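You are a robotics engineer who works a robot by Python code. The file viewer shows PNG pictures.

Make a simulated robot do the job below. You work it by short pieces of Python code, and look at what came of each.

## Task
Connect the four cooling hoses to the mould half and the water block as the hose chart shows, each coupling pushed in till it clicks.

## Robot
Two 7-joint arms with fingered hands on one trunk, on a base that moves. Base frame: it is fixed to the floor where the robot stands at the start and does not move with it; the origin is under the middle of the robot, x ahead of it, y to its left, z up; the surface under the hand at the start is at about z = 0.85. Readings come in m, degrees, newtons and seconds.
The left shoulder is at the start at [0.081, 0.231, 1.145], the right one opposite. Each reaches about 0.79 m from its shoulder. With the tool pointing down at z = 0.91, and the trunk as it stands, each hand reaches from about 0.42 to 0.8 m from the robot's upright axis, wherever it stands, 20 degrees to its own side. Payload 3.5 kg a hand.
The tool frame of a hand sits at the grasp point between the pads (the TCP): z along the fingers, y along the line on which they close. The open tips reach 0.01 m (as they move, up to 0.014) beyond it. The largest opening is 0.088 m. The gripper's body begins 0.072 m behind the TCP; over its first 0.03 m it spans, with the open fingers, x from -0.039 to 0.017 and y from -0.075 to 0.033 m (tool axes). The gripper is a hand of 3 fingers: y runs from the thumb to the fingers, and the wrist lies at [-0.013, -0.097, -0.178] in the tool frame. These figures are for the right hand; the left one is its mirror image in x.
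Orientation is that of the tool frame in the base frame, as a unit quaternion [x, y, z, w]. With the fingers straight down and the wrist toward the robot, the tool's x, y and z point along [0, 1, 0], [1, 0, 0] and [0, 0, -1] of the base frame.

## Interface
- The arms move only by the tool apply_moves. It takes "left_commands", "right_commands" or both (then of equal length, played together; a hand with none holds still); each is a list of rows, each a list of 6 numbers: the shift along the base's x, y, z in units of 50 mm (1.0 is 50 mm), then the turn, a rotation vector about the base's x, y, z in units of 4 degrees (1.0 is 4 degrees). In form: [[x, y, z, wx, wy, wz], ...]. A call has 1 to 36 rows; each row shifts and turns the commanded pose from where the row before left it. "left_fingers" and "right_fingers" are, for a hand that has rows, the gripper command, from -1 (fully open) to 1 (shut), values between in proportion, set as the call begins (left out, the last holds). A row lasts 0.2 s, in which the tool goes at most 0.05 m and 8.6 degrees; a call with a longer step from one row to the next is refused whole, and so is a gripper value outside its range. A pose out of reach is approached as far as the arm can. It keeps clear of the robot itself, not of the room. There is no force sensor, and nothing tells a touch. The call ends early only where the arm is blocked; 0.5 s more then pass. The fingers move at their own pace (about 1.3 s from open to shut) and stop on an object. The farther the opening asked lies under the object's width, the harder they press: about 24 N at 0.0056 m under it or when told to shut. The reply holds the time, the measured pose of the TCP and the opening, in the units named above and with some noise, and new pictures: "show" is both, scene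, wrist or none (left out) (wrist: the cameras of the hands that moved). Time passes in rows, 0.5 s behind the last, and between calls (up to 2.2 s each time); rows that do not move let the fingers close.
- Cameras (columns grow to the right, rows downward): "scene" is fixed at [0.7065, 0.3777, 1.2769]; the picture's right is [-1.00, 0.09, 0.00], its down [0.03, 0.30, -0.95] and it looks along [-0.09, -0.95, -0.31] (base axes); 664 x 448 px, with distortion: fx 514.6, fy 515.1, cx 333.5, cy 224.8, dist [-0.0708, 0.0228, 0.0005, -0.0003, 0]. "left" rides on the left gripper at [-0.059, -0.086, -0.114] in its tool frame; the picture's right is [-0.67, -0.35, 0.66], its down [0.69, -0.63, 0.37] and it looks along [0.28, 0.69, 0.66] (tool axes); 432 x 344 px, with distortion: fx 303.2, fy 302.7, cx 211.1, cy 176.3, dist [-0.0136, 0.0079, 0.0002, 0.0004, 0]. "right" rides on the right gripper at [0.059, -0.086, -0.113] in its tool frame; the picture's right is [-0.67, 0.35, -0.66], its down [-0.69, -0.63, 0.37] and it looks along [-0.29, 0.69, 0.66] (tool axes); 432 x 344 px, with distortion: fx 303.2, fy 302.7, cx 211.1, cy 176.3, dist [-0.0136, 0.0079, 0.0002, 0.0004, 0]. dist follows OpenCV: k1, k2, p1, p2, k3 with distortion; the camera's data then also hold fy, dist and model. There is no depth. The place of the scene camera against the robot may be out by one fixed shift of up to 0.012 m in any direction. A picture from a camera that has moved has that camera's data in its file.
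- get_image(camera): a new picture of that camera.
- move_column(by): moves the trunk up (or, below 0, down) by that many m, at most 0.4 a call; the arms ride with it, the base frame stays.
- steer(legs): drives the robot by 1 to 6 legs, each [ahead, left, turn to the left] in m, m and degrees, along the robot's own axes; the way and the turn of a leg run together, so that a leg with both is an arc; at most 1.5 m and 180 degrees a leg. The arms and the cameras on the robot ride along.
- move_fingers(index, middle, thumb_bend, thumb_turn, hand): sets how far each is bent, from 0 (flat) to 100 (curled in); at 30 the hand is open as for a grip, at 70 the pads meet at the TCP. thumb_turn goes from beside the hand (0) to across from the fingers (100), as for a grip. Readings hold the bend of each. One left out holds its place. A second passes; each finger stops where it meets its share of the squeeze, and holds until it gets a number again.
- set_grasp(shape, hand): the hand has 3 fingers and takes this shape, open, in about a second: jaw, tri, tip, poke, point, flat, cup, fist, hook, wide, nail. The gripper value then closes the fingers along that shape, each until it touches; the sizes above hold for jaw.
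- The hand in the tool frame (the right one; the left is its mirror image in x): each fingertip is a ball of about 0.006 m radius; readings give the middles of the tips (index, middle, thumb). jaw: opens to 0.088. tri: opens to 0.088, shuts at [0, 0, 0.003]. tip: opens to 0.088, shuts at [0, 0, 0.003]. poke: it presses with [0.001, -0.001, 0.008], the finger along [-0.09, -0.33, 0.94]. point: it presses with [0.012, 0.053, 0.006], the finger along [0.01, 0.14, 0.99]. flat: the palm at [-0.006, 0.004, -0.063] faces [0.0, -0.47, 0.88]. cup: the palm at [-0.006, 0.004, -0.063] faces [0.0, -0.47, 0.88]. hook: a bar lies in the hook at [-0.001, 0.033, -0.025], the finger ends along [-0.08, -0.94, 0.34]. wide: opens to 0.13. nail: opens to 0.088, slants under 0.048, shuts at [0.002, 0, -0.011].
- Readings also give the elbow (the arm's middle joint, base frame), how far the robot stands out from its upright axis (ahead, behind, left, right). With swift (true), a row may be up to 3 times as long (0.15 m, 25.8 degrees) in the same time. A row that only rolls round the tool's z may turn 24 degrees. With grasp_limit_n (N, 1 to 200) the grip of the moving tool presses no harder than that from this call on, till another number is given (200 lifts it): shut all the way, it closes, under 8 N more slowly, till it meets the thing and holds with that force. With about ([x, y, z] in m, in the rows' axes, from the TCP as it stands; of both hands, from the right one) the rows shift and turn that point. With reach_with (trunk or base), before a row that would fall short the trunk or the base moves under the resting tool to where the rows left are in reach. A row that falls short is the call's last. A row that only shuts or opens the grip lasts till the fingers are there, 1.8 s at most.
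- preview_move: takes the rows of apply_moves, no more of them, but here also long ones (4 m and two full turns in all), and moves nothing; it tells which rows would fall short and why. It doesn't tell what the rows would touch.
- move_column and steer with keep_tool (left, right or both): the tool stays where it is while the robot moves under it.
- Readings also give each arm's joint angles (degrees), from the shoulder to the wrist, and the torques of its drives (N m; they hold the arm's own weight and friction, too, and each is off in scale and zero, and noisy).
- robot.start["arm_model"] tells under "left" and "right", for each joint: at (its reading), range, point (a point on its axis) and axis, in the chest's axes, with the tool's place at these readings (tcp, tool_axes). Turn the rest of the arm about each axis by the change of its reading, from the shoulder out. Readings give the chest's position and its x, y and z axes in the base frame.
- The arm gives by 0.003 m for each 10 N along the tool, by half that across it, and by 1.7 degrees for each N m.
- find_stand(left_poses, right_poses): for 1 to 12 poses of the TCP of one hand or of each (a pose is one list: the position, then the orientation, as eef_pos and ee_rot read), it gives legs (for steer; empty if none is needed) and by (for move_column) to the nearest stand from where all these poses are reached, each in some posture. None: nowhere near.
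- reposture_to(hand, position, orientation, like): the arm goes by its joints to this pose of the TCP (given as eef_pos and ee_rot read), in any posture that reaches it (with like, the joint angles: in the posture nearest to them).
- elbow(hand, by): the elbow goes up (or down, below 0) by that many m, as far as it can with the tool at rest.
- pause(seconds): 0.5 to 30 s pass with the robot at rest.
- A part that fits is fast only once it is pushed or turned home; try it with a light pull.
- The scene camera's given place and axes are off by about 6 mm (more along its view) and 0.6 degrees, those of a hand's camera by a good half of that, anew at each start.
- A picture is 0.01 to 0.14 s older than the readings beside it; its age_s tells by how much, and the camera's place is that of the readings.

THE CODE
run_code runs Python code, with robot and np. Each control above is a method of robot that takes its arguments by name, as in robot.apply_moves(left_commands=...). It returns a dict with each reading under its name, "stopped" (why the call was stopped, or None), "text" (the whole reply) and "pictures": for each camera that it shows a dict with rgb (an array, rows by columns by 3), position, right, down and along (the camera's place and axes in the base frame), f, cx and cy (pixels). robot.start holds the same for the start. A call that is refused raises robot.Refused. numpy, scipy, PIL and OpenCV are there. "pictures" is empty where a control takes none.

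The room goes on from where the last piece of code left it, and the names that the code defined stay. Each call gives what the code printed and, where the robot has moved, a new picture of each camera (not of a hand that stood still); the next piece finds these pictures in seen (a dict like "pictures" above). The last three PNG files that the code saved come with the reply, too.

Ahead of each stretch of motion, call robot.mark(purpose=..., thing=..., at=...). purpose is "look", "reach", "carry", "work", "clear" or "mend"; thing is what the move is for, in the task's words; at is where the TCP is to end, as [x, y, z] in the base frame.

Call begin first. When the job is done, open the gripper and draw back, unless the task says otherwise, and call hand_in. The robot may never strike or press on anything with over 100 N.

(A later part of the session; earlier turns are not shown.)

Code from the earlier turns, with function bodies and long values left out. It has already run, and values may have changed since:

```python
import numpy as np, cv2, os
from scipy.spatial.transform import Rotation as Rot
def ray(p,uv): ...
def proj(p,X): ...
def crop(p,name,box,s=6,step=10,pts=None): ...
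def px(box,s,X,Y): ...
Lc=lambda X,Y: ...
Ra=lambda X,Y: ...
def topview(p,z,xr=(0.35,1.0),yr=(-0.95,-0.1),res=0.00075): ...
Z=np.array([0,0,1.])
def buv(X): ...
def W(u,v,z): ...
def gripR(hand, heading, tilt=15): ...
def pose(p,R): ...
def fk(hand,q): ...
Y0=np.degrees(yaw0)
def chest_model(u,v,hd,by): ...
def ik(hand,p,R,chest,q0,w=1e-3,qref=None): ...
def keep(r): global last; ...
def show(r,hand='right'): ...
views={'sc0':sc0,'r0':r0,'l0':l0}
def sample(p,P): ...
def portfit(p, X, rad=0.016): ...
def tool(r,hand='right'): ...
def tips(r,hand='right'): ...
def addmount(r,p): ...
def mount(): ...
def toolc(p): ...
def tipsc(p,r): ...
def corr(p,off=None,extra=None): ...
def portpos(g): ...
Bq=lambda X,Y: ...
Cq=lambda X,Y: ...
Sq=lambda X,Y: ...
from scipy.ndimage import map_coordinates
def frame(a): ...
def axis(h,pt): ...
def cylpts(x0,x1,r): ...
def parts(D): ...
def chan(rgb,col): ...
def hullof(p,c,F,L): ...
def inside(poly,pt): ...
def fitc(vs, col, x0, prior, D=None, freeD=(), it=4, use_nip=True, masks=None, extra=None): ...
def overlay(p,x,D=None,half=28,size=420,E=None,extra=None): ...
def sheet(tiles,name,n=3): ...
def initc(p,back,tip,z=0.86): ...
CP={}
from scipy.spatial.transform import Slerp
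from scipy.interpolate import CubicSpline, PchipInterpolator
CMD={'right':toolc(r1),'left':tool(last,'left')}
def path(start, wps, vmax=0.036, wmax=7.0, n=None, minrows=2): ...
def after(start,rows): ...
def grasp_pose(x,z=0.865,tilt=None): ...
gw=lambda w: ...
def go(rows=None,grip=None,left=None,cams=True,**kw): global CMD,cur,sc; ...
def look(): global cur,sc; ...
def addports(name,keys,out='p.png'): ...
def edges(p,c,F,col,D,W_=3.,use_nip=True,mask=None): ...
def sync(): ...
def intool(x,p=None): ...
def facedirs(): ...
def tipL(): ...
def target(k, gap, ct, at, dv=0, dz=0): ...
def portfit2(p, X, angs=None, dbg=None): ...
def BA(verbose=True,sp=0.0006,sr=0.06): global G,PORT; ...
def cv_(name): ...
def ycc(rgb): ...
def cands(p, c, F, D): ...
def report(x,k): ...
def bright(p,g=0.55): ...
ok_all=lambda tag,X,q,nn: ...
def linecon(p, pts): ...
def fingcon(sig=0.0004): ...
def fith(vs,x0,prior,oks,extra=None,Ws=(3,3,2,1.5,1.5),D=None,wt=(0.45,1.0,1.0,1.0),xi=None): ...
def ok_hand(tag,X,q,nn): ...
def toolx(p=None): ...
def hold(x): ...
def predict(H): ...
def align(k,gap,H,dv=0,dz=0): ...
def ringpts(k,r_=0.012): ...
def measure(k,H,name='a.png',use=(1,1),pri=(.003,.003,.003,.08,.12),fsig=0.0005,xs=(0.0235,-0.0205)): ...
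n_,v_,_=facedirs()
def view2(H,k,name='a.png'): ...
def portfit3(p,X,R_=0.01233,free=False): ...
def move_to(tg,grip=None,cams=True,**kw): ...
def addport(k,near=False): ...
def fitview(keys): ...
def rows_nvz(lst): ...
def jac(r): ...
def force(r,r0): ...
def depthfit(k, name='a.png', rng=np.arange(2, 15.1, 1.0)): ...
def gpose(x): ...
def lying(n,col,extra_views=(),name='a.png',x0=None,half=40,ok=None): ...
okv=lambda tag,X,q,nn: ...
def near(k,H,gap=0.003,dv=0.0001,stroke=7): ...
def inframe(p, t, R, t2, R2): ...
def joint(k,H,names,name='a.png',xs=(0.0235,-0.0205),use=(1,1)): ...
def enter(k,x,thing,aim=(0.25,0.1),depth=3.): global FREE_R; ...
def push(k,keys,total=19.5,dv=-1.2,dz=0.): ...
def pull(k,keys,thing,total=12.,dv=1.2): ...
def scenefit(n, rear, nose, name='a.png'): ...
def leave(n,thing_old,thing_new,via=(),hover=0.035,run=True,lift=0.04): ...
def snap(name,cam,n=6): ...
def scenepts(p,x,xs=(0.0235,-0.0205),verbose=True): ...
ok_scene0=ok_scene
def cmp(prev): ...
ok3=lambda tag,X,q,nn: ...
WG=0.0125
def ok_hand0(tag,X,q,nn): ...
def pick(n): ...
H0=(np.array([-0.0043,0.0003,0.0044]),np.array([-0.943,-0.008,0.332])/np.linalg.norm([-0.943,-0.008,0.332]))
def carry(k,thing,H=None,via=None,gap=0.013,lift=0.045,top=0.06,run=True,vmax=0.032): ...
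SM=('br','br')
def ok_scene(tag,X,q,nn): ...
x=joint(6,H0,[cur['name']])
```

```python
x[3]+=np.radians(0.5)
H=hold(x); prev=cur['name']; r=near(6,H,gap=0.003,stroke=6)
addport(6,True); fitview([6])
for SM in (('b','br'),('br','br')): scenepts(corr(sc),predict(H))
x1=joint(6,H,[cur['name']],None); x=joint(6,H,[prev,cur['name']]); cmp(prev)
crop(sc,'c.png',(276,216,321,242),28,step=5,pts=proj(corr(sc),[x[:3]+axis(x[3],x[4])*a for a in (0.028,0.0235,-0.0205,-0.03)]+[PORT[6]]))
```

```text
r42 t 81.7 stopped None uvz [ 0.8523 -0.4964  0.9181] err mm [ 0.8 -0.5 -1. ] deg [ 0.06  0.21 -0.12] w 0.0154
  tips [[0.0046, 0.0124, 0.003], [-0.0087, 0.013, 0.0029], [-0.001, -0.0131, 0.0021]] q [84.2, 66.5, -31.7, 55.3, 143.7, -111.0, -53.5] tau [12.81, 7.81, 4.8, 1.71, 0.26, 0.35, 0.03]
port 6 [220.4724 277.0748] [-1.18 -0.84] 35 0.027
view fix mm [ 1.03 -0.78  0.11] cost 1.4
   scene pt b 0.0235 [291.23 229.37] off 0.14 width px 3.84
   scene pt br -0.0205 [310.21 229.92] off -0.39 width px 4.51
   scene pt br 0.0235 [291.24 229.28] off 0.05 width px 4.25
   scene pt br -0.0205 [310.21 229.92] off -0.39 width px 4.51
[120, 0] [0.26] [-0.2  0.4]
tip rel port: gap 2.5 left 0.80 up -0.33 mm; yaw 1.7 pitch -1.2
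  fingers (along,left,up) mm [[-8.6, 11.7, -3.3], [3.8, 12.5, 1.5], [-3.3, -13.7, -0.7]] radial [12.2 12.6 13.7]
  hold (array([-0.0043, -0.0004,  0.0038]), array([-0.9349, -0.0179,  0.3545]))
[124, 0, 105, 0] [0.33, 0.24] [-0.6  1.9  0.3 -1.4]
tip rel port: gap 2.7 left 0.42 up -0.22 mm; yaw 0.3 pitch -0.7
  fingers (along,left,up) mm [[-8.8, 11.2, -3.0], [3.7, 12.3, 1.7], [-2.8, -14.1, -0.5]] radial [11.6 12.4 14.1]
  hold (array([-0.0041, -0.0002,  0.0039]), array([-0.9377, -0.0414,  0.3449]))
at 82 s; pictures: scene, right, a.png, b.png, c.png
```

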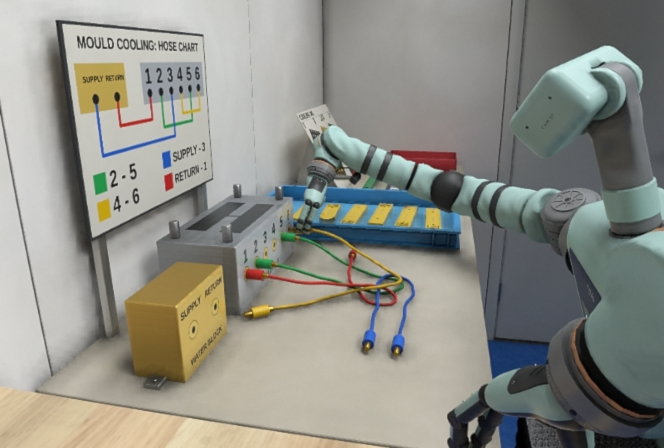

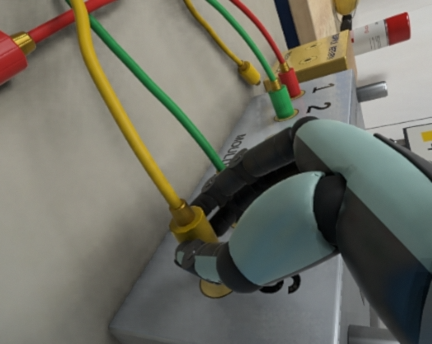

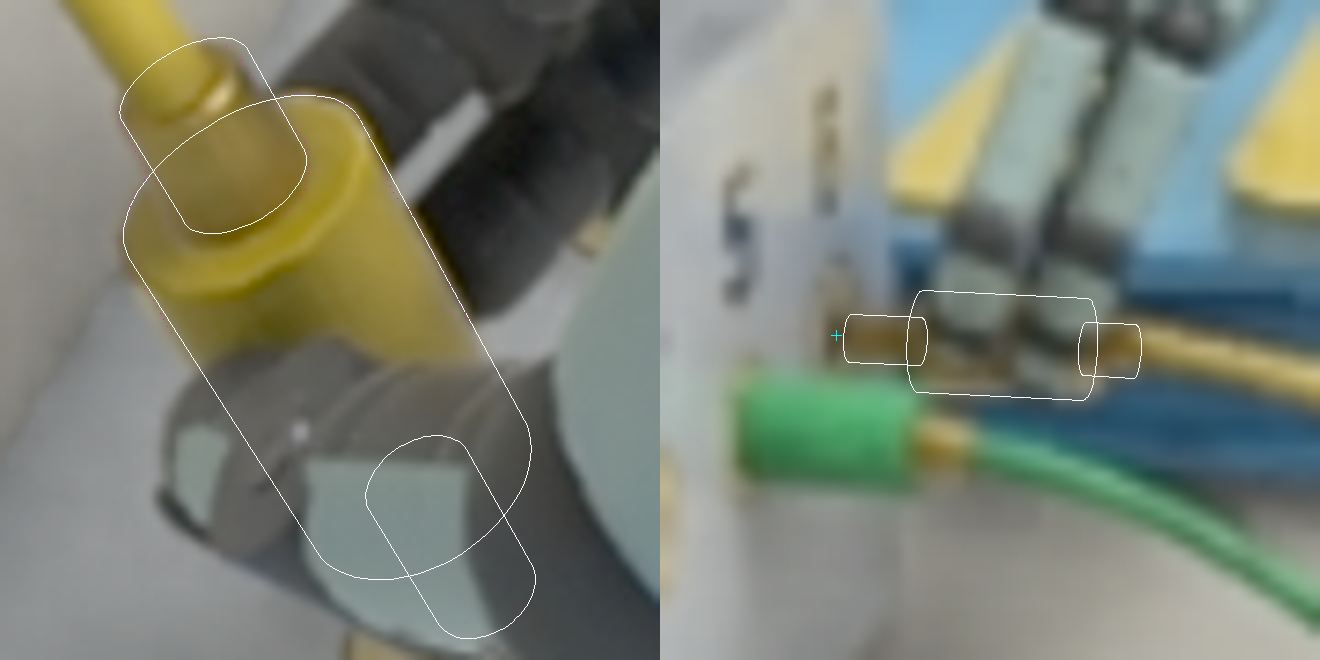

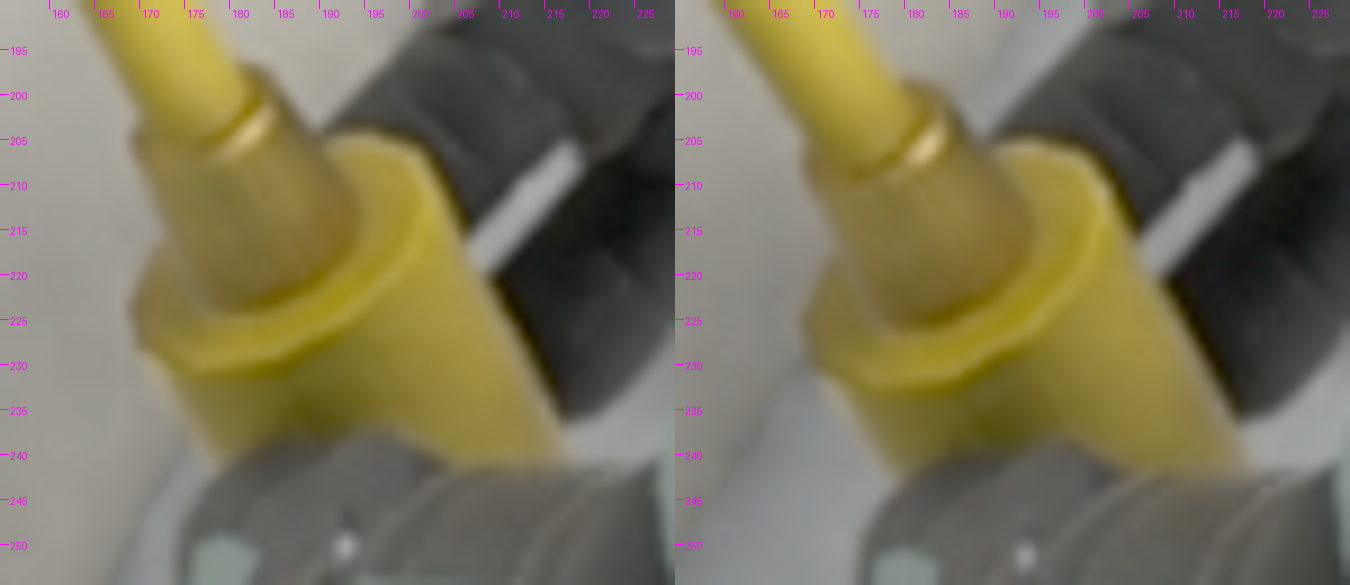

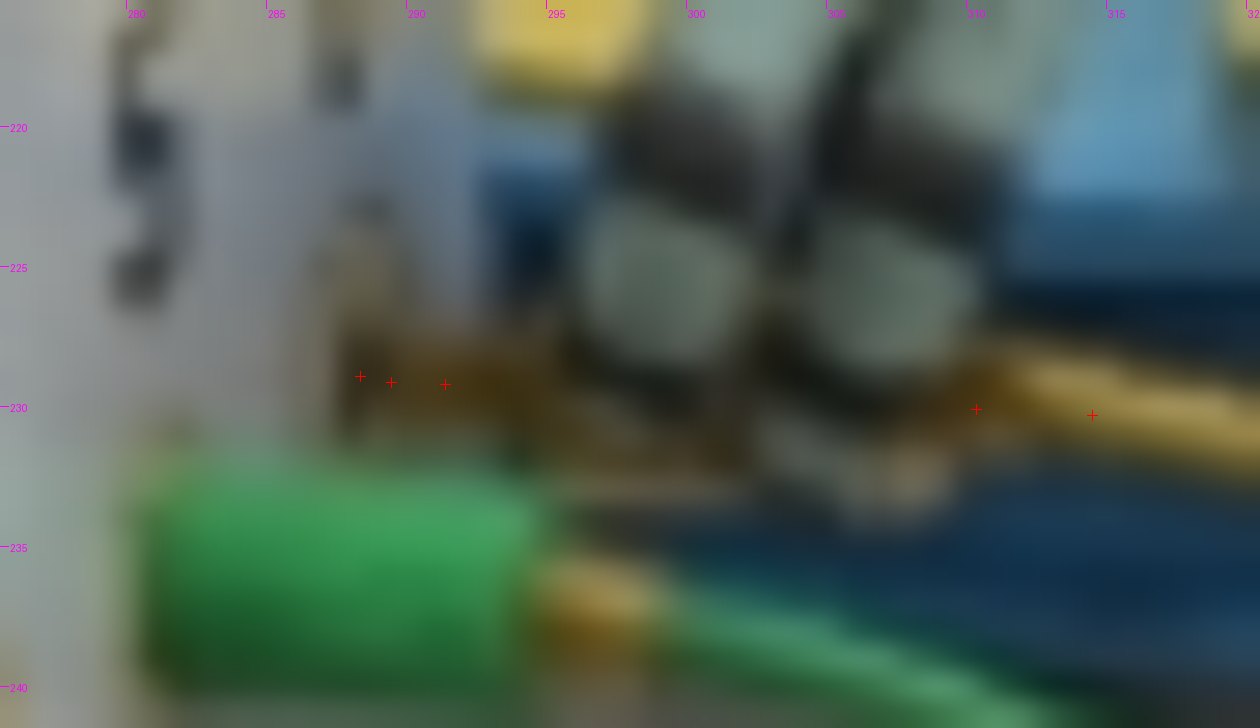

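```python
H=hold(x1); r=enter(6,x1,'yellow hose coupling into port 6',depth=4.,aim=(0.3,0.0))
addport(6,True); fitview([6])
x=joint(6,H,[cur['name']],xs=(0.021,-0.0205),use=(0,1))
```

```text
trim -0.5 0.33
r43 t 83.0 stopped None uvz [ 0.8583 -0.4975  0.9195] err mm [-0.4 -1.6  0.1] deg [-0.1   0.03 -0.06] w 0.0151
  tips [[0.0046, 0.0124, 0.003], [-0.0087, 0.013, 0.0029], [-0.0003, -0.0133, 0.002]] q [85.9, 65.0, -32.2, 52.0, 143.2, -112.1, -54.3] tau [13.5, 6.84, 4.45, 1.6, 0.12, 0.45, -0.02]
force [ 2.   0.3 -0.9]
port 6 [215.4249 269.1202] [-1.62 -0.36] 22 0.037
view fix mm [ 0.84 -1.11 -0.02] cost 2.7
[127, 0] [0.22] [0.2]
tip rel port: gap -2.7 left 1.50 up -0.65 mm; yaw 4.0 pitch -2.7
  fingers (along,left,up) mm [[-7.5, 11.3, -2.5], [4.8, 11.6, 2.7], [-4.0, -14.5, 0.1]] radial [11.6 11.9 14.5]
  hold (array([-0.0038,  0.0002,  0.0046]), array([-0.9256,  0.0229,  0.3778]))
at 83 s; pictures: scene, right, a.png
```

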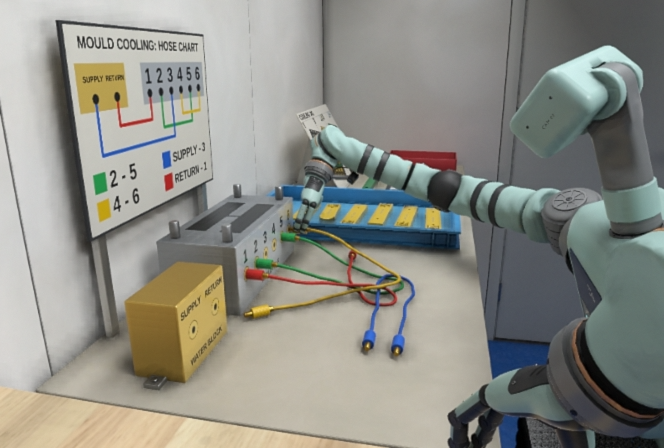

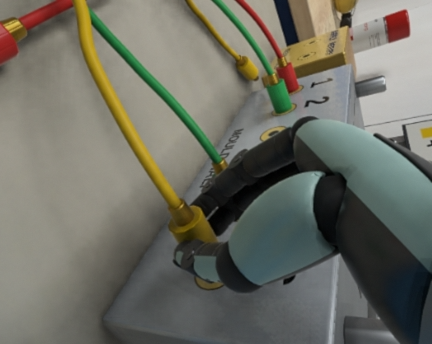

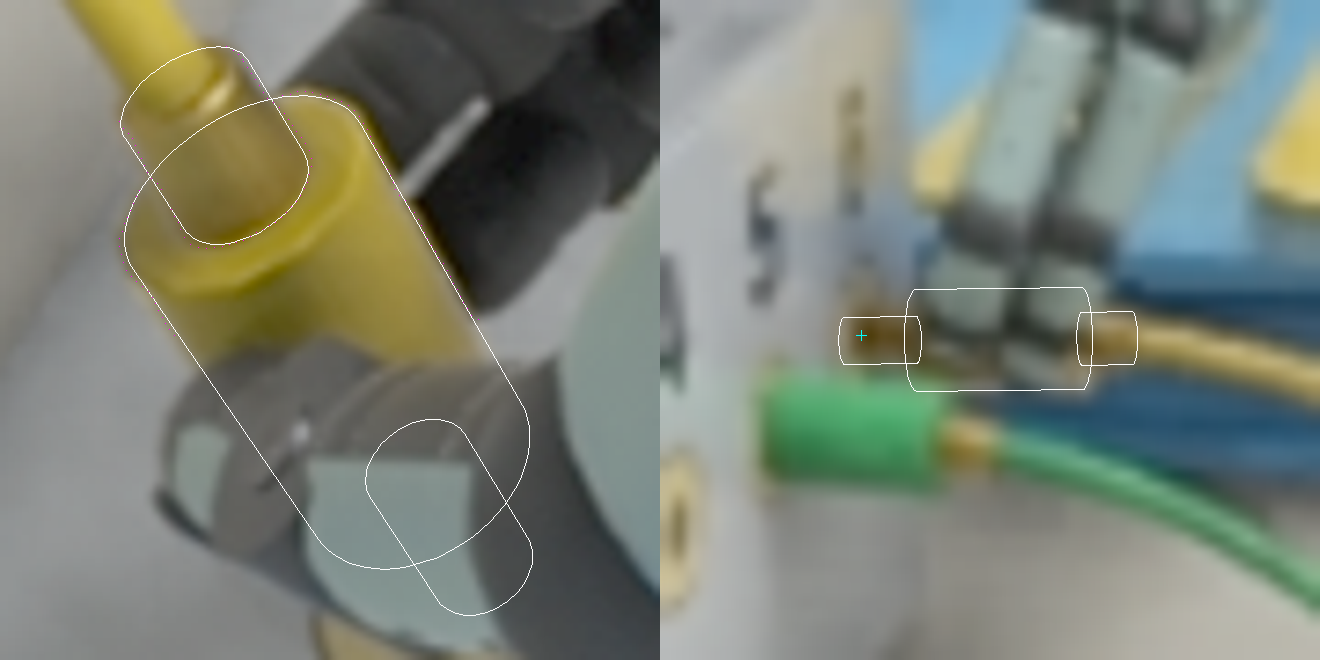

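```python
print(robot.preview_move(right_commands=rows_nvz([(18,-0.6,-0.7)]))['text'].split('\n')[0])
x=push(6,[],total=18,dv=-0.6,dz=-0.7)
```

```text
every row is in reach
r44 t 84.7 stopped None uvz [ 0.8732 -0.4965  0.9208] err mm [-3.5  0.1  2.1] deg [-0.08  0.03  0.17] w 0.0156
  tips [[0.0047, 0.0137, 0.0027], [-0.0082, 0.013, 0.0034], [0.0024, -0.0115, 0.002]] q [90.8, 60.6, -33.3, 41.9, 141.5, -114.9, -57.4] tau [15.95, 5.98, 4.47, 1.06, -0.34, 1.58, -0.41]
force [14.  -1.  -0.8]
view fix mm [-0.23 -0.51 -0.05] cost 0.0
search 14.0 [144, 5] [0.2, 0.09]
tip rel port: gap -13.3 left 0.32 up -0.06 mm; yaw 0.3 pitch -1.3
  fingers (along,left,up) mm [[-4.2, 12.5, -0.6], [8.2, 12.3, 3.4], [-1.1, -12.6, 0.7]] radial [12.5 12.8 12.6]
at 85 s; pictures: scene, right, a.png
```

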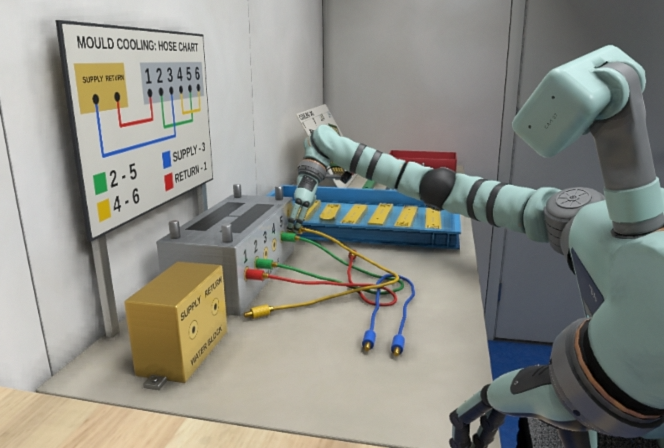

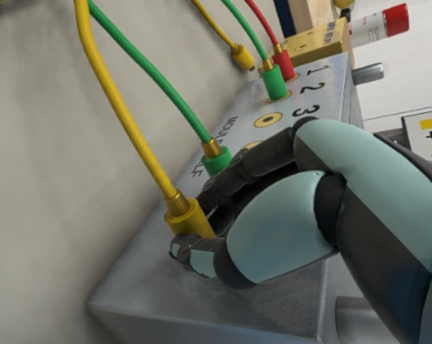

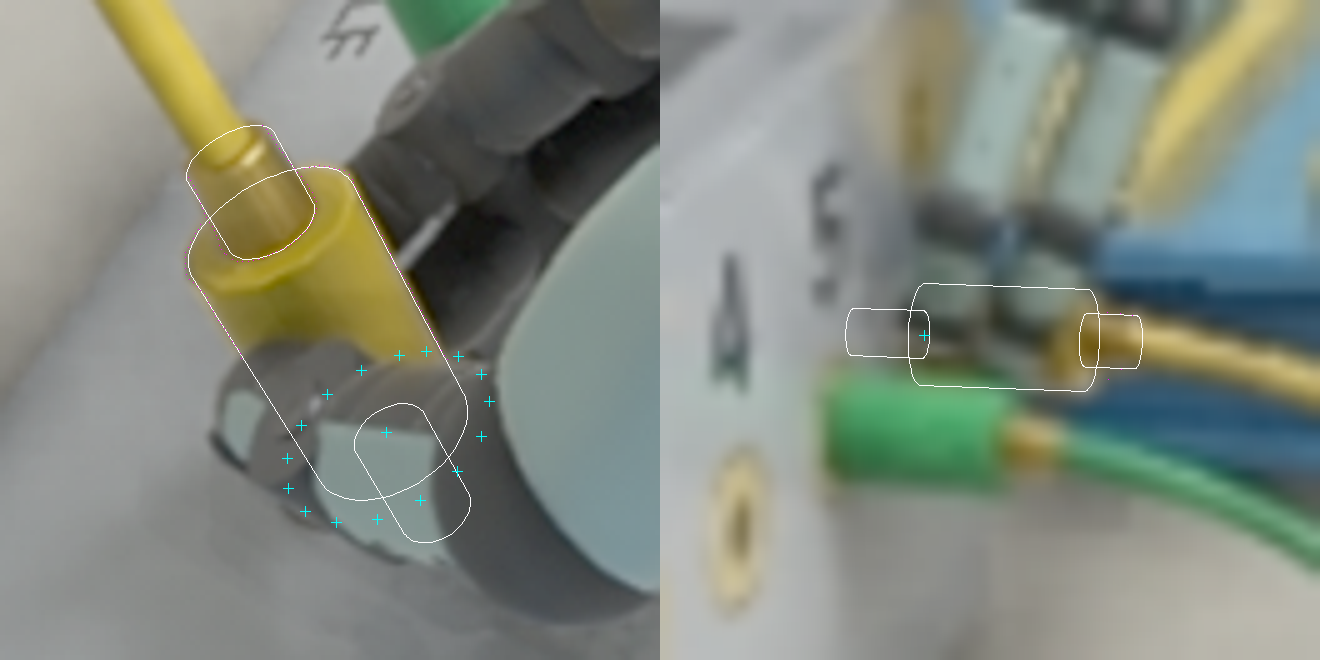

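```python
x=pull(6,[3],'yellow hose coupling in port 6, light pull',total=10.,dv=0.5)
crop(sc,'c.png',(225,215,435,365),6)
```

```text
r45 t 85.8 stopped None uvz [ 0.8687 -0.4968  0.9186] err mm [ 2.  -0.7 -0.1] deg [-0.09 -0.19  0.17] w 0.0142
  tips [[0.0051, 0.013, 0.0023], [-0.0088, 0.0134, 0.0031], [-0.0011, -0.0126, 0.0021]] q [88.2, 62.9, -32.4, 47.3, 142.2, -113.5, -55.8] tau [12.92, 7.36, 4.06, 1.93, 0.4, -0.27, 0.11]
force [-5.2  0.5 -0.7]
port 3 [270.2962 123.2431] [-0.78 -1.11]
view fix mm [ 0.88 -0.41 -0.42] cost 0.9
search 15.0 [129, 6] [0.26, 0.18]
tip rel port: gap -13.4 left 0.82 up 0.05 mm; yaw 2.9 pitch 0.2
  fingers (along,left,up) mm [[-8.8, 12.7, -1.8], [4.6, 13.1, 2.1], [-3.0, -12.9, 0.3]] radial [12.9 13.2 12.9]
at 86 s; pictures: scene, right, b.png, c.png
```

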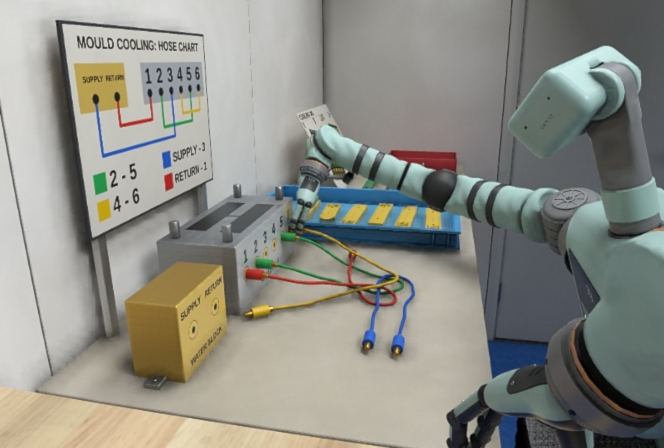

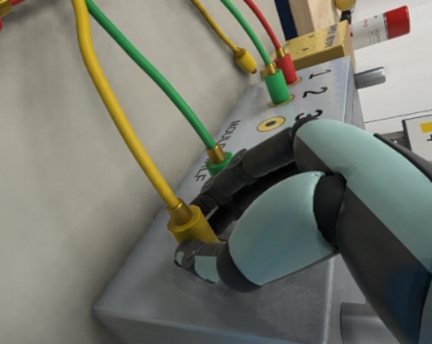

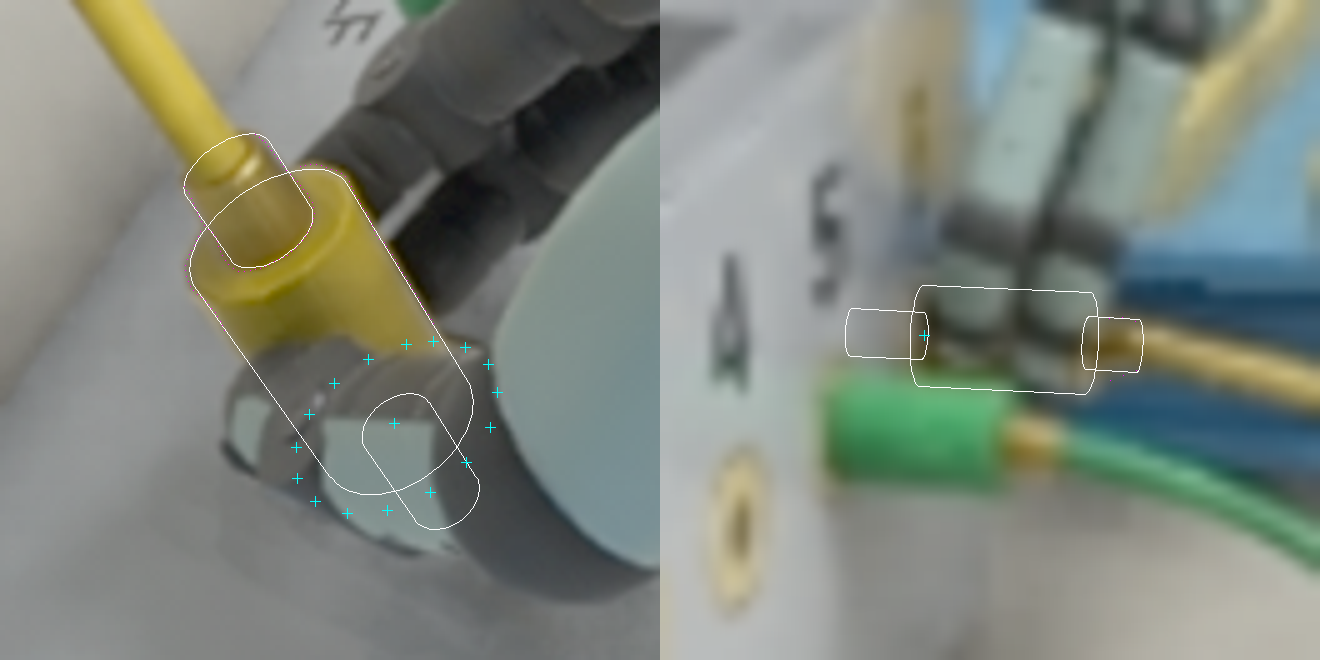

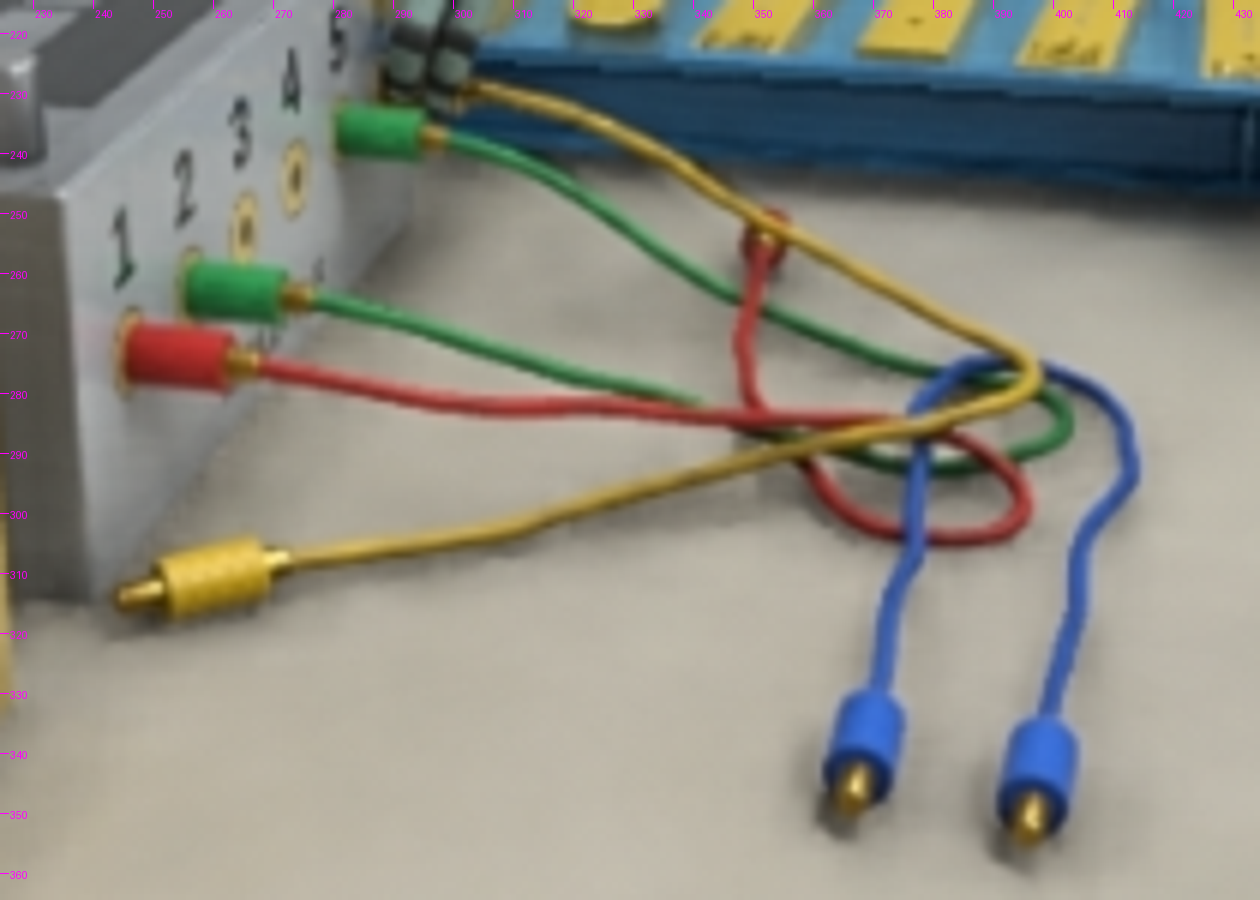

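```python
x0,x=scenefit('Y1',(267.3,308.8),(251.7,312.3))
p=cv_(cur['name']); print(proj(p,[x[:3],x[:3]+0.028*axis(x[3],0),x[:3]-0.024*axis(x[3],0)]))
x2,i=fith([corr(sc),p],x,np.array([.005,.005,.0005,.15,.01]),[lambda tag,X,q,nn:tag!='rim']*2,wt=(1,1)); print(buv(x2[:3]),np.degrees(x2[3])-Y0,i['n'],i['med'])
sheet([overlay(corr(sc),x2,half=22,size=500,E=i['E'][0]),overlay(p,x2,half=25,size=500,E=i['E'][1])],'a.png',2)
CP['Y1']=x2
```

```text
Y1 picked [ 0.8569 -0.2067  0.8608] 38.9 fit [ 0.8569 -0.2066  0.8608] 47.8 [63] [0.24]
[[243.5931  62.1644]
 [252.6311  70.6169]
 [234.9237  54.0613]]
[ 0.8555 -0.2043  0.862 ] 42.99481367541087 [59, 82] [0.29, 0.13]
at 86 s; pictures: a.png
```

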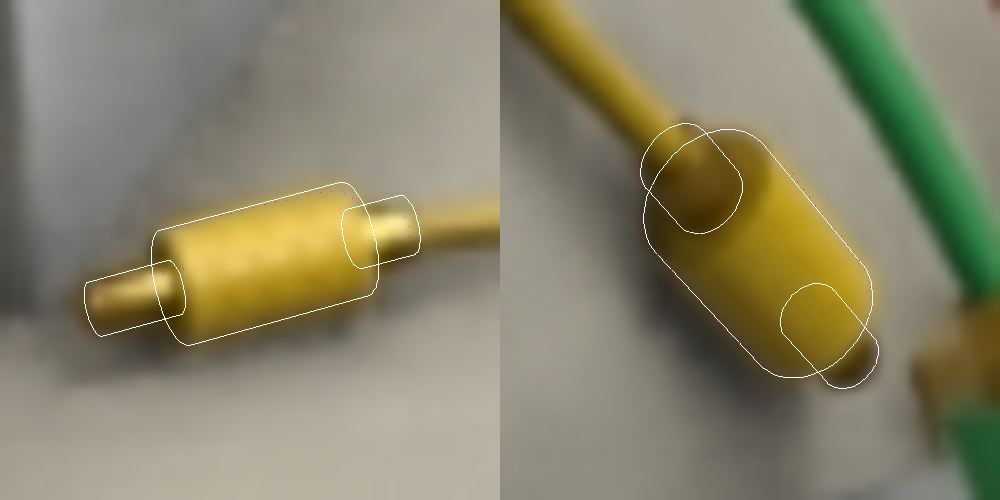

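```python
def trace(p,pts,col,step=3):
    # refine a hand-picked polyline to the hose's middle
    pts=np.array(pts,float); s=np.r_[0,np.cumsum(np.linalg.norm(np.diff(pts,axis=0),axis=1))]; f=CubicSpline(s,pts); ch=chan(p['rgb'],col); out=[]
    for t in np.arange(0,s[-1],step):
        q=f(t); d=f(t,1); d/=np.linalg.norm(d); nn=np.array([d[1],-d[0]]); o=np.arange(-4,4.1,.5); xy=q+o[:,None]*nn; v=map_coordinates(ch,[xy[:,1],xy[:,0]],order=1); w=np.clip(v-0.5*(v.max()+v.min()),0,None)
        out.append(q+nn*(w*o).sum()/max(w.sum(),1e-6))
    return np.array(out)
def curve3(pa,ca,pb,cb):
    out=[]
    for q in ca:
        o,d=ray(pa,q); ts=np.arange(0.1,1.3,0.001); P=o+ts[:,None]*d; P=P[(P[:,2]>0.85)&(P[:,2]<0.97)]; uv=proj(pb,P)
        dd=np.linalg.norm(uv[:,None]-cb[None],axis=2).min(1); j=dd.argmin(); out.append(np.r_[buv(P[j]),dd[j]])
    return np.array(out)
crop(cur,'a.png',(170,0,330,110),7)
```

```text
at 86 s; pictures: a.png
```

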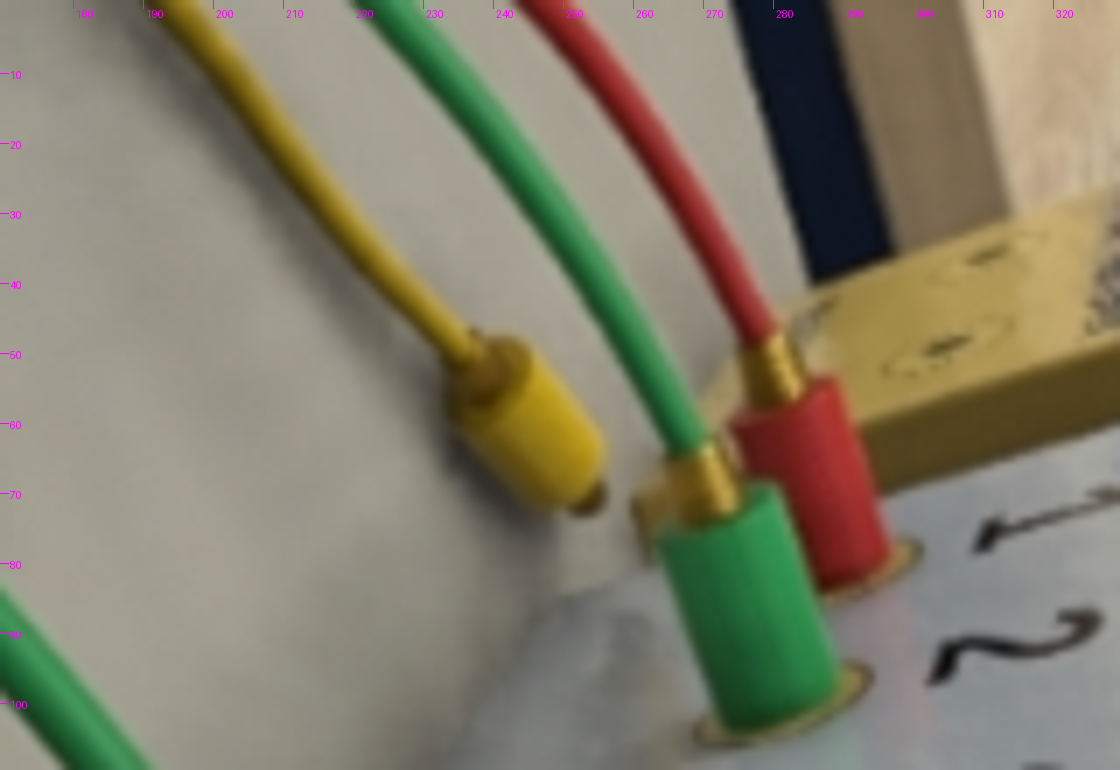

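```python
Cc=lambda X,Y:px((225,215),6,X,Y); Hh=lambda X,Y:px((170,0),7,X,Y); P_s=corr(sc); P_h=cv_(cur['name'])
ys=trace(sc,[Cc(*a) for a in [(290,559),(400,545),(520,525),(640,490),(760,456),(860,435),(960,413),(1020,392)]],'yellow',0.5)
yh=trace(cur,[Hh(*a) for a in [(462,350),(360,242),(270,125),(185,10)]],'yellow',8)
print(curve3(P_h,yh,P_s,ys))
rs=trace(sc,[Cc(*a) for a in [(262,369),(360,388),(480,407),(600,409),(740,416)]],'red',0.5)
rh=trace(cur,[Hh(*a) for a in [(760,330),(690,200),(620,92),(545,8)]],'red',8)
print(curve3(P_h,rh,P_s,rs))
gs=trace(sc,[Cc(*a) for a in [(312,300),(420,325),(560,372),(690,402)]],'green',0.5)
gh=trace(cur,[Hh(*a) for a in [(685,440),(590,270),(490,130),(385,8)]],'green',8)
print(curve3(P_h,gh,P_s,gs))
```

```text
[[ 0.8364 -0.2191  0.8623  0.094 ]
 [ 0.827  -0.2269  0.861   0.0691]
 [ 0.818  -0.2339  0.8599  0.1343]
 [ 0.8093 -0.2399  0.8591  0.2177]
 [ 0.8009 -0.245   0.8585  0.2468]
 [ 0.7928 -0.2511  0.8586  0.1245]
 [ 0.785  -0.2563  0.8586  0.2188]
 [ 0.7776 -0.2618  0.8585  0.2496]]
[[ 0.8473 -0.2354  0.9159  0.2333]
 [ 0.8388 -0.2363  0.9143  0.1798]
 [ 0.8304 -0.2375  0.9129  0.0737]
 [ 0.8221 -0.2388  0.9114  0.2325]
 [ 0.8141 -0.2405  0.9096  0.1927]
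 [ 0.8064 -0.2415  0.9074  0.1851]
 [ 0.7987 -0.2446  0.9056  0.2225]]
[[ 0.8476 -0.2885  0.9159  0.0642]
 [ 0.84   -0.2883  0.9147  0.1656]
 [ 0.8324 -0.2894  0.9134  0.1944]
 [ 0.8251 -0.2897  0.9118  0.1753]
 [ 0.818  -0.2903  0.9101  0.1348]
 [ 0.8112 -0.2902  0.9079  0.1634]
 [ 0.8043 -0.2912  0.906   0.263 ]
 [ 0.7977 -0.2915  0.9037  0.0532]
 [ 0.7911 -0.293   0.9017  0.2536]
 [ 0.7848 -0.2937  0.8992  0.1747]]
at 86 s; pictures: none, as the robot has not moved
```

```python
def bp(view,uv,xpl=0.,hview=None):
    p=corr(views[view]); t,R=toolc(views[hview or view]); o,d=ray(p,uv); o=R.T@(o-t); d=R.T@d; s=(xpl-o[0])/d[0]; return o+s*d,s
for nm,pts in [('r1',[((166,302),0.007),((233,277),0),((290,232),0)]),('r2',[((180,276),0.007),((240,281),0),((293,234),0)]),('r33',[((191,249),0.007),((240,267),0),((293,230),0)])]:
    print(nm,[(np.round(bp(nm,u,x_)[0]*1e3,1).tolist(),round(bp(nm,u,x_)[1],3)) for u,x_ in pts])
S2=lambda X,Y:px((400,185),10,X,Y)
print([np.round(bp('sc2',S2(*a),0,'r2')[0]*1e3,1).tolist() for a in [(443,504),(490,465),(515,360),(505,235)]])
print([np.round(bp('sc1',Sq(*a),0,'r1')[0]*1e3,1).tolist() for a in [(1008,355),(995,300),(965,205),(932,100)]])
crop(views['sc15'],'a.png',(305,135,425,255),8)
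crop(views['sc2'],'b.png',(400,130,520,250),8)
```

```text
r1 [([7.0, -44.8, -16.2], np.float64(0.12)), ([0.0, -33.6, -39.5], np.float64(0.11)), ([0.0, -20.0, -60.5], np.float64(0.105))]
r2 [([7.0, -34.0, -17.2], np.float64(0.123)), ([0.0, -35.8, -43.8], np.float64(0.106)), ([0.0, -21.3, -62.0], np.float64(0.103))]
r33 [([7.0, -20.5, -15.6], np.float64(0.131)), ([0.0, -29.8, -41.4], np.float64(0.111)), ([0.0, -19.5, -61.6], np.float64(0.104))]
[[0.0, -24.8, 0.6], [0.0, -33.6, -10.3], [-0.0, -35.4, -38.9], [0.0, -29.1, -71.7]]
[[0.0, -50.8, 1.1], [0.0, -46.0, -15.3], [0.0, -35.7, -43.2], [0.0, -24.4, -73.8]]
at 86 s; pictures: a.png, b.png
```

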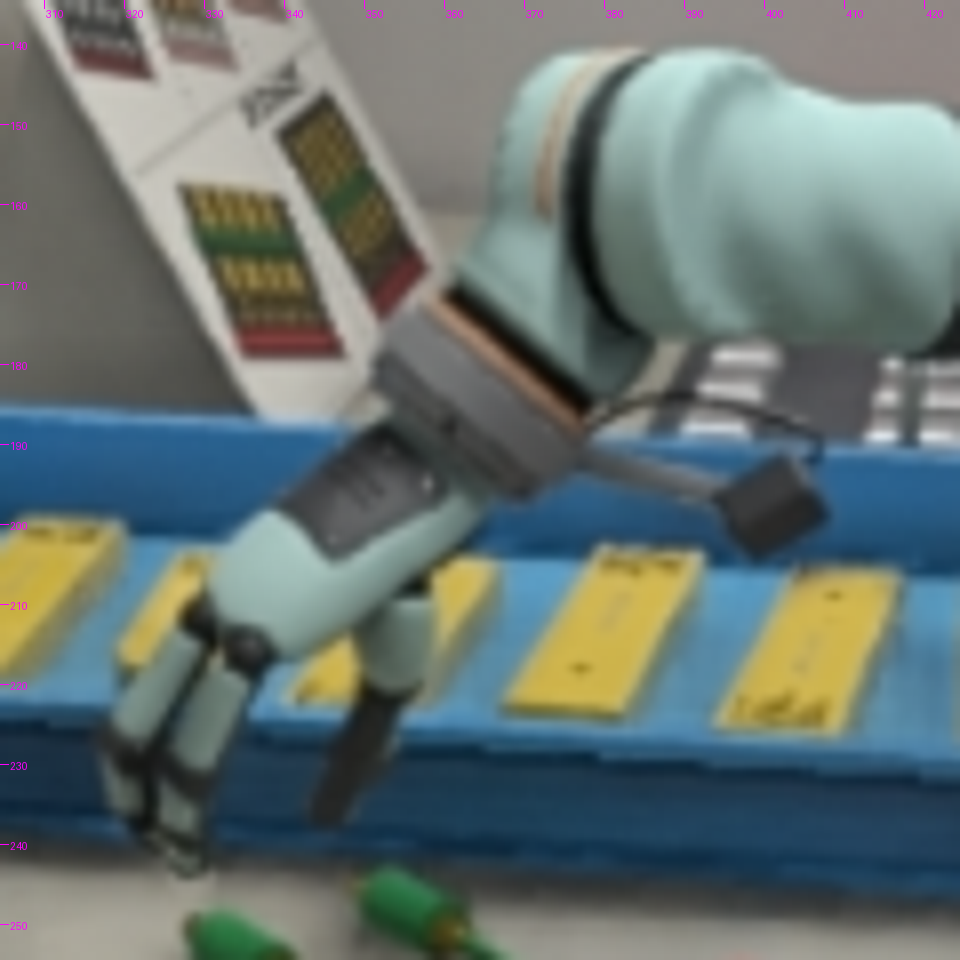

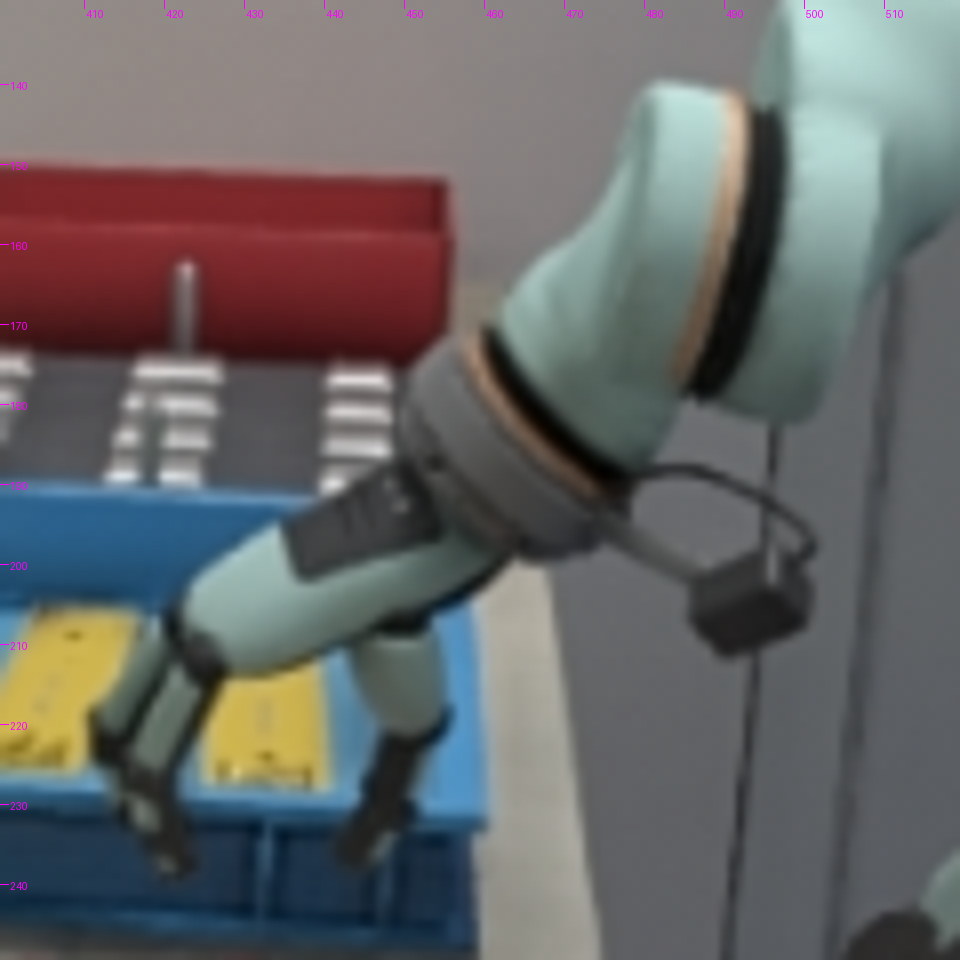

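```python
def handpts(w):
    I=lambda v:np.interp(w,[0.016,0.036,0.088],v); ty=-(w/2+0.0065); fy=w/2+0.006
    ch=[('thumb',[(0,ty,.002,.006),(0,I([-.021,-.034,-.0455]),-.015,.007),(0,I([-.030,-.0355,-.035]),-.042,.0095),(0,-.023,-.072,.012)])]
    for nm,x0,x1 in [('index',.005,.011),('middle',-.009,-.013)]:
        ch.append((nm,[(x0,fy,.003,.006),((2*x0+x1)/3,I([.022,.031,.052]),-.008,.007),((x0+2*x1)/3,I([.029,.039,.050]),-.026,.008),(x1,.02,-.06,.01),(x1*.3-.008,-.035,-.098,.018)]))
    out=[]
    for nm,c in ch:
        c=np.array(c)
        for a,b in zip(c[:-1],c[1:]): out+=[(nm,a+(b-a)*t) for t in np.linspace(0,1,8)]
    out.append(('cam',np.array([.062,-.093,-.12,.019])))
    e1=np.array([1,0,0.]); e2=np.array([0,.8,-.6])
    for th in np.arange(0,6.28,.3):
        for k in (0,1): out.append(('flange',np.r_[np.array([-.013,-.052,-.12])-k*np.array([0,.03,.04])+(0.028+0.006*k)*(np.cos(th)*e1+np.sin(th)*e2),.011]))
    return [o[0] for o in out],np.array([o[1] for o in out])
def dbox(P,lo,hi): return np.linalg.norm(np.maximum(np.maximum(np.array(lo)-P,P-np.array(hi)),0),axis=1)
def dline(P,C,r_):
    C=np.array(C); D=np.vstack([a+(b-a)*np.linspace(0,1,15)[:,None] for a,b in zip(C[:-1],C[1:])]); return np.linalg.norm(P[:,None]-D[None],axis=2).min(1)-r_
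def dcyl(P,c,a,h,r_):
    d=P-c; s=d@a; rad=np.linalg.norm(d-np.outer(s,a),axis=1); e=np.stack([abs(s)-h,rad-r_],1); return np.linalg.norm(np.maximum(e,0),axis=1)+np.minimum(e.max(1),0)
def clear(p,R,w,cp=None):
    nm,Hp=handpts(w); P=np.array([buv(q) for q in Hp[:,:3]@R.T+p]); r_=Hp[:,3]; ex=np.array([1,0,0.])
    ob={'mould':dbox(P,(.889,-.535,.8),(1.04,-.197,.981)),'block':dbox(P,(.889,-.139,.8),(.97,.011,.971)),'pin':dline(P,[(.909,-.217,.98),(.909,-.217,1.0)],.008),'table':P[:,2]-.852,
        'redcpl':np.minimum(dcyl(P,np.array([.874,-.236,.9167]),ex,.015,.009),dcyl(P,np.array([.8545,-.236,.9167]),ex,.0045,.0047)),
        'redhose':dline(P,[(.85,-.2355,.916),(.822,-.239,.911),(.798,-.2446,.9056),(.76,-.26,.893)],.003),'greenhose':dline(P,[(.85,-.288,.916),(.818,-.29,.91),(.785,-.294,.899),(.75,-.30,.885)],.003)}
    if cp is not None: ob['yellow']=dcyl(P,buv(cp[:3]),buv(axis(cp[3],0)),.015,.009)
    return {k:'%.0f %s'%((d-r_).min()*1e3,nm[(d-r_).argmin()]) for k,d in ob.items()}
xy=CP['Y1']; a_=axis(xy[3],0); l_=np.cross(Z,a_)
def rakepose(hd,tilt,roll,w,s,off,z=0.8605):
    R=Rot.from_rotvec(axis(np.radians(hd+Y0),0)*np.radians(roll)).as_matrix()@gripR('right',hd+Y0,tilt); T=xy[:3]+s*a_-off*l_; T[2]=z
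    return T-R@np.array([0,-(w/2+0.0065),0.002]),R
for prm in [(12,22,2.5,0.062,-0.002,0.019),(8,24,2.5,0.068,-0.001,0.019),(5,26,2.5,0.07,0,0.019),(10,28,3,0.072,-0.001,0.0195)]:
    p_,R_=rakepose(*prm); print(prm,buv(p_)); print('   ',clear(p_,R_,prm[3],xy))
    for dz,du,dv in [(0.02,-0.006,0.004),(0.04,-0.02,0.015),(0.07,-0.03,0.022)]: print('     up',dz,clear(p_+W(du,dv,dz),R_,prm[3],xy))
```

```text
(12, 22, 2.5, 0.062, -0.002, 0.019) [ 0.8585 -0.1831  0.864 ]
    {'mould': '12 flange', 'block': '24 middle', 'pin': '33 flange', 'table': '3 thumb', 'redcpl': '3 thumb', 'redhose': '4 thumb', 'greenhose': '27 cam', 'yellow': '4 thumb'}
     up 0.02 {'mould': '22 thumb', 'block': '29 middle', 'pin': '36 flange', 'table': '23 thumb', 'redcpl': '4 thumb', 'redhose': '5 thumb', 'greenhose': '47 cam', 'yellow': '7 thumb'}
     up 0.04 {'mould': '36 thumb', 'block': '43 middle', 'pin': '50 flange', 'table': '43 thumb', 'redcpl': '17 thumb', 'redhose': '18 thumb', 'greenhose': '70 thumb', 'yellow': '24 thumb'}
     up 0.07 {'mould': '46 thumb', 'block': '53 middle', 'pin': '70 flange', 'table': '73 thumb', 'redcpl': '32 thumb', 'redhose': '33 thumb', 'greenhose': '83 thumb', 'yellow': '56 thumb'}
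(8, 24, 2.5, 0.068, -0.001, 0.019) [ 0.8613 -0.179   0.8641]
    {'mould': '15 thumb', 'block': '18 middle', 'pin': '36 flange', 'table': '3 thumb', 'redcpl': '8 thumb', 'redhose': '9 thumb', 'greenhose': '26 cam', 'yellow': '3 thumb'}
     up 0.02 {'mould': '21 thumb', 'block': '24 middle', 'pin': '40 flange', 'table': '23 thumb', 'redcpl': '8 thumb', 'redhose': '9 thumb', 'greenhose': '47 cam', 'yellow': '7 thumb'}
     up 0.04 {'mould': '35 thumb', 'block': '38 middle', 'pin': '55 flange', 'table': '43 thumb', 'redcpl': '20 thumb', 'redhose': '20 thumb', 'greenhose': '72 cam', 'yellow': '24 thumb'}
     up 0.07 {'mould': '45 thumb', 'block': '48 middle', 'pin': '72 thumb', 'table': '73 thumb', 'redcpl': '33 thumb', 'redhose': '34 thumb', 'greenhose': '84 thumb', 'yellow': '56 thumb'}
(5, 26, 2.5, 0.07, 0, 0.019) [ 0.864  -0.177   0.8641]
    {'mould': '15 thumb', 'block': '13 middle', 'pin': '40 flange', 'table': '3 thumb', 'redcpl': '11 thumb', 'redhose': '11 thumb', 'greenhose': '26 cam', 'yellow': '3 thumb'}
     up 0.02 {'mould': '21 thumb', 'block': '19 middle', 'pin': '44 flange', 'table': '23 thumb', 'redcpl': '10 thumb', 'redhose': '12 thumb', 'greenhose': '47 cam', 'yellow': '7 thumb'}
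     up 0.04 {'mould': '35 thumb', 'block': '33 middle', 'pin': '59 flange', 'table': '43 thumb', 'redcpl': '21 thumb', 'redhose': '22 thumb', 'greenhose': '73 cam', 'yellow': '24 thumb'}
     up 0.07 {'mould': '45 thumb', 'block': '43 middle', 'pin': '72 thumb', 'table': '73 thumb', 'redcpl': '33 thumb', 'redhose': '34 thumb', 'greenhose': '85 thumb', 'yellow': '56 thumb'}
(10, 28, 3, 0.072, -0.001, 0.0195) [ 0.8598 -0.1777  0.8645]
    {'mould': '15 thumb', 'block': '21 middle', 'pin': '44 flange', 'table': '3 thumb', 'redcpl': '9 thumb', 'redhose': '9 thumb', 'greenhose': '19 cam', 'yellow': '3 thumb'}
     up 0.02 {'mould': '21 thumb', 'block': '27 middle', 'pin': '48 flange', 'table': '23 thumb', 'redcpl': '9 thumb', 'redhose': '10 thumb', 'greenhose': '40 cam', 'yellow': '7 thumb'}
     up 0.04 {'mould': '35 thumb', 'block': '41 middle', 'pin': '61 flange', 'table': '43 thumb', 'redcpl': '20 thumb', 'redhose': '21 thumb', 'greenhose': '66 cam', 'yellow': '24 thumb'}
     up 0.07 {'mould': '45 thumb', 'block': '51 middle', 'pin': '73 thumb', 'table': '73 thumb', 'redcpl': '32 thumb', 'redhose': '33 thumb', 'greenhose': '84 thumb', 'yellow': '56 thumb'}
at 86 s; pictures: none, as the robot has not moved
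```

```python
RK=(8,24,2.5,0.068,-0.001,0.019); rp,rR=rakepose(*RK,z=0.860)
st=(toolx()[0]-0.002*n_,toolx()[1]); up1=(st[0]+[0,0,0.04]-0.015*n_,st[1]); hov=rp+W(-0.02,0.015,0.04)
rowsA=[[0]*6]+path(st,[up1],vmax=0.03,minrows=2); rowsB=path(up1,[(W(0.83,-0.33,0.975),rR),(W(0.83,-0.18,0.965),rR),(hov,rR)],vmax=0.036)
pv=robot.preview_move(right_commands=rowsA+rowsB)['text']; print(len(rowsA),len(rowsB),pv)
if pv.startswith('every'):
    CMD['right']=st; robot.mark(purpose='clear',thing='yellow hose coupling in port 6',at=list(map(float,up1[0]))); go(rowsA,grip=gw(0.036),cams=False)
    robot.mark(purpose='reach',thing='second yellow hose coupling',at=list(map(float,rp))); r=go(rowsB,grip=gw(0.068))
    fitview([]); p=cv_(cur['name'])
    sheet([overlay(p,CP['Y1'],half=110,size=660,extra=tipsc(cur,last)),overlay(corr(sc),CP['Y1'],half=50,size=660,extra=tipsc(cur,last))],'a.png',2)
```

```text
4 12 every row is in reach
right fingertips at the last pose, as now bent (base frame): [[0.752, -0.394, 0.899], [0.765, -0.396, 0.905], [0.753, -0.421, 0.901]]
r46 t 90.9 stopped None uvz [ 0.8415 -0.1651  0.9039] err mm [ 0.2 -1.1  0.3] deg [-0.14  0.02  0.03] w 0.0669
  tips [[0.0042, 0.0388, 0.004], [-0.0093, 0.0404, 0.0035], [-0.0003, -0.0407, 0.0021]] q [90.6, 41.3, -41.6, 79.6, 113.3, -82.6, -31.4] tau [14.79, 4.26, 5.64, 1.4, 0.15, 0.34, 0.03]
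view fix mm [-0.33 -0.12  0.26] cost 0.0
at 91 s; pictures: scene, right, a.png
```

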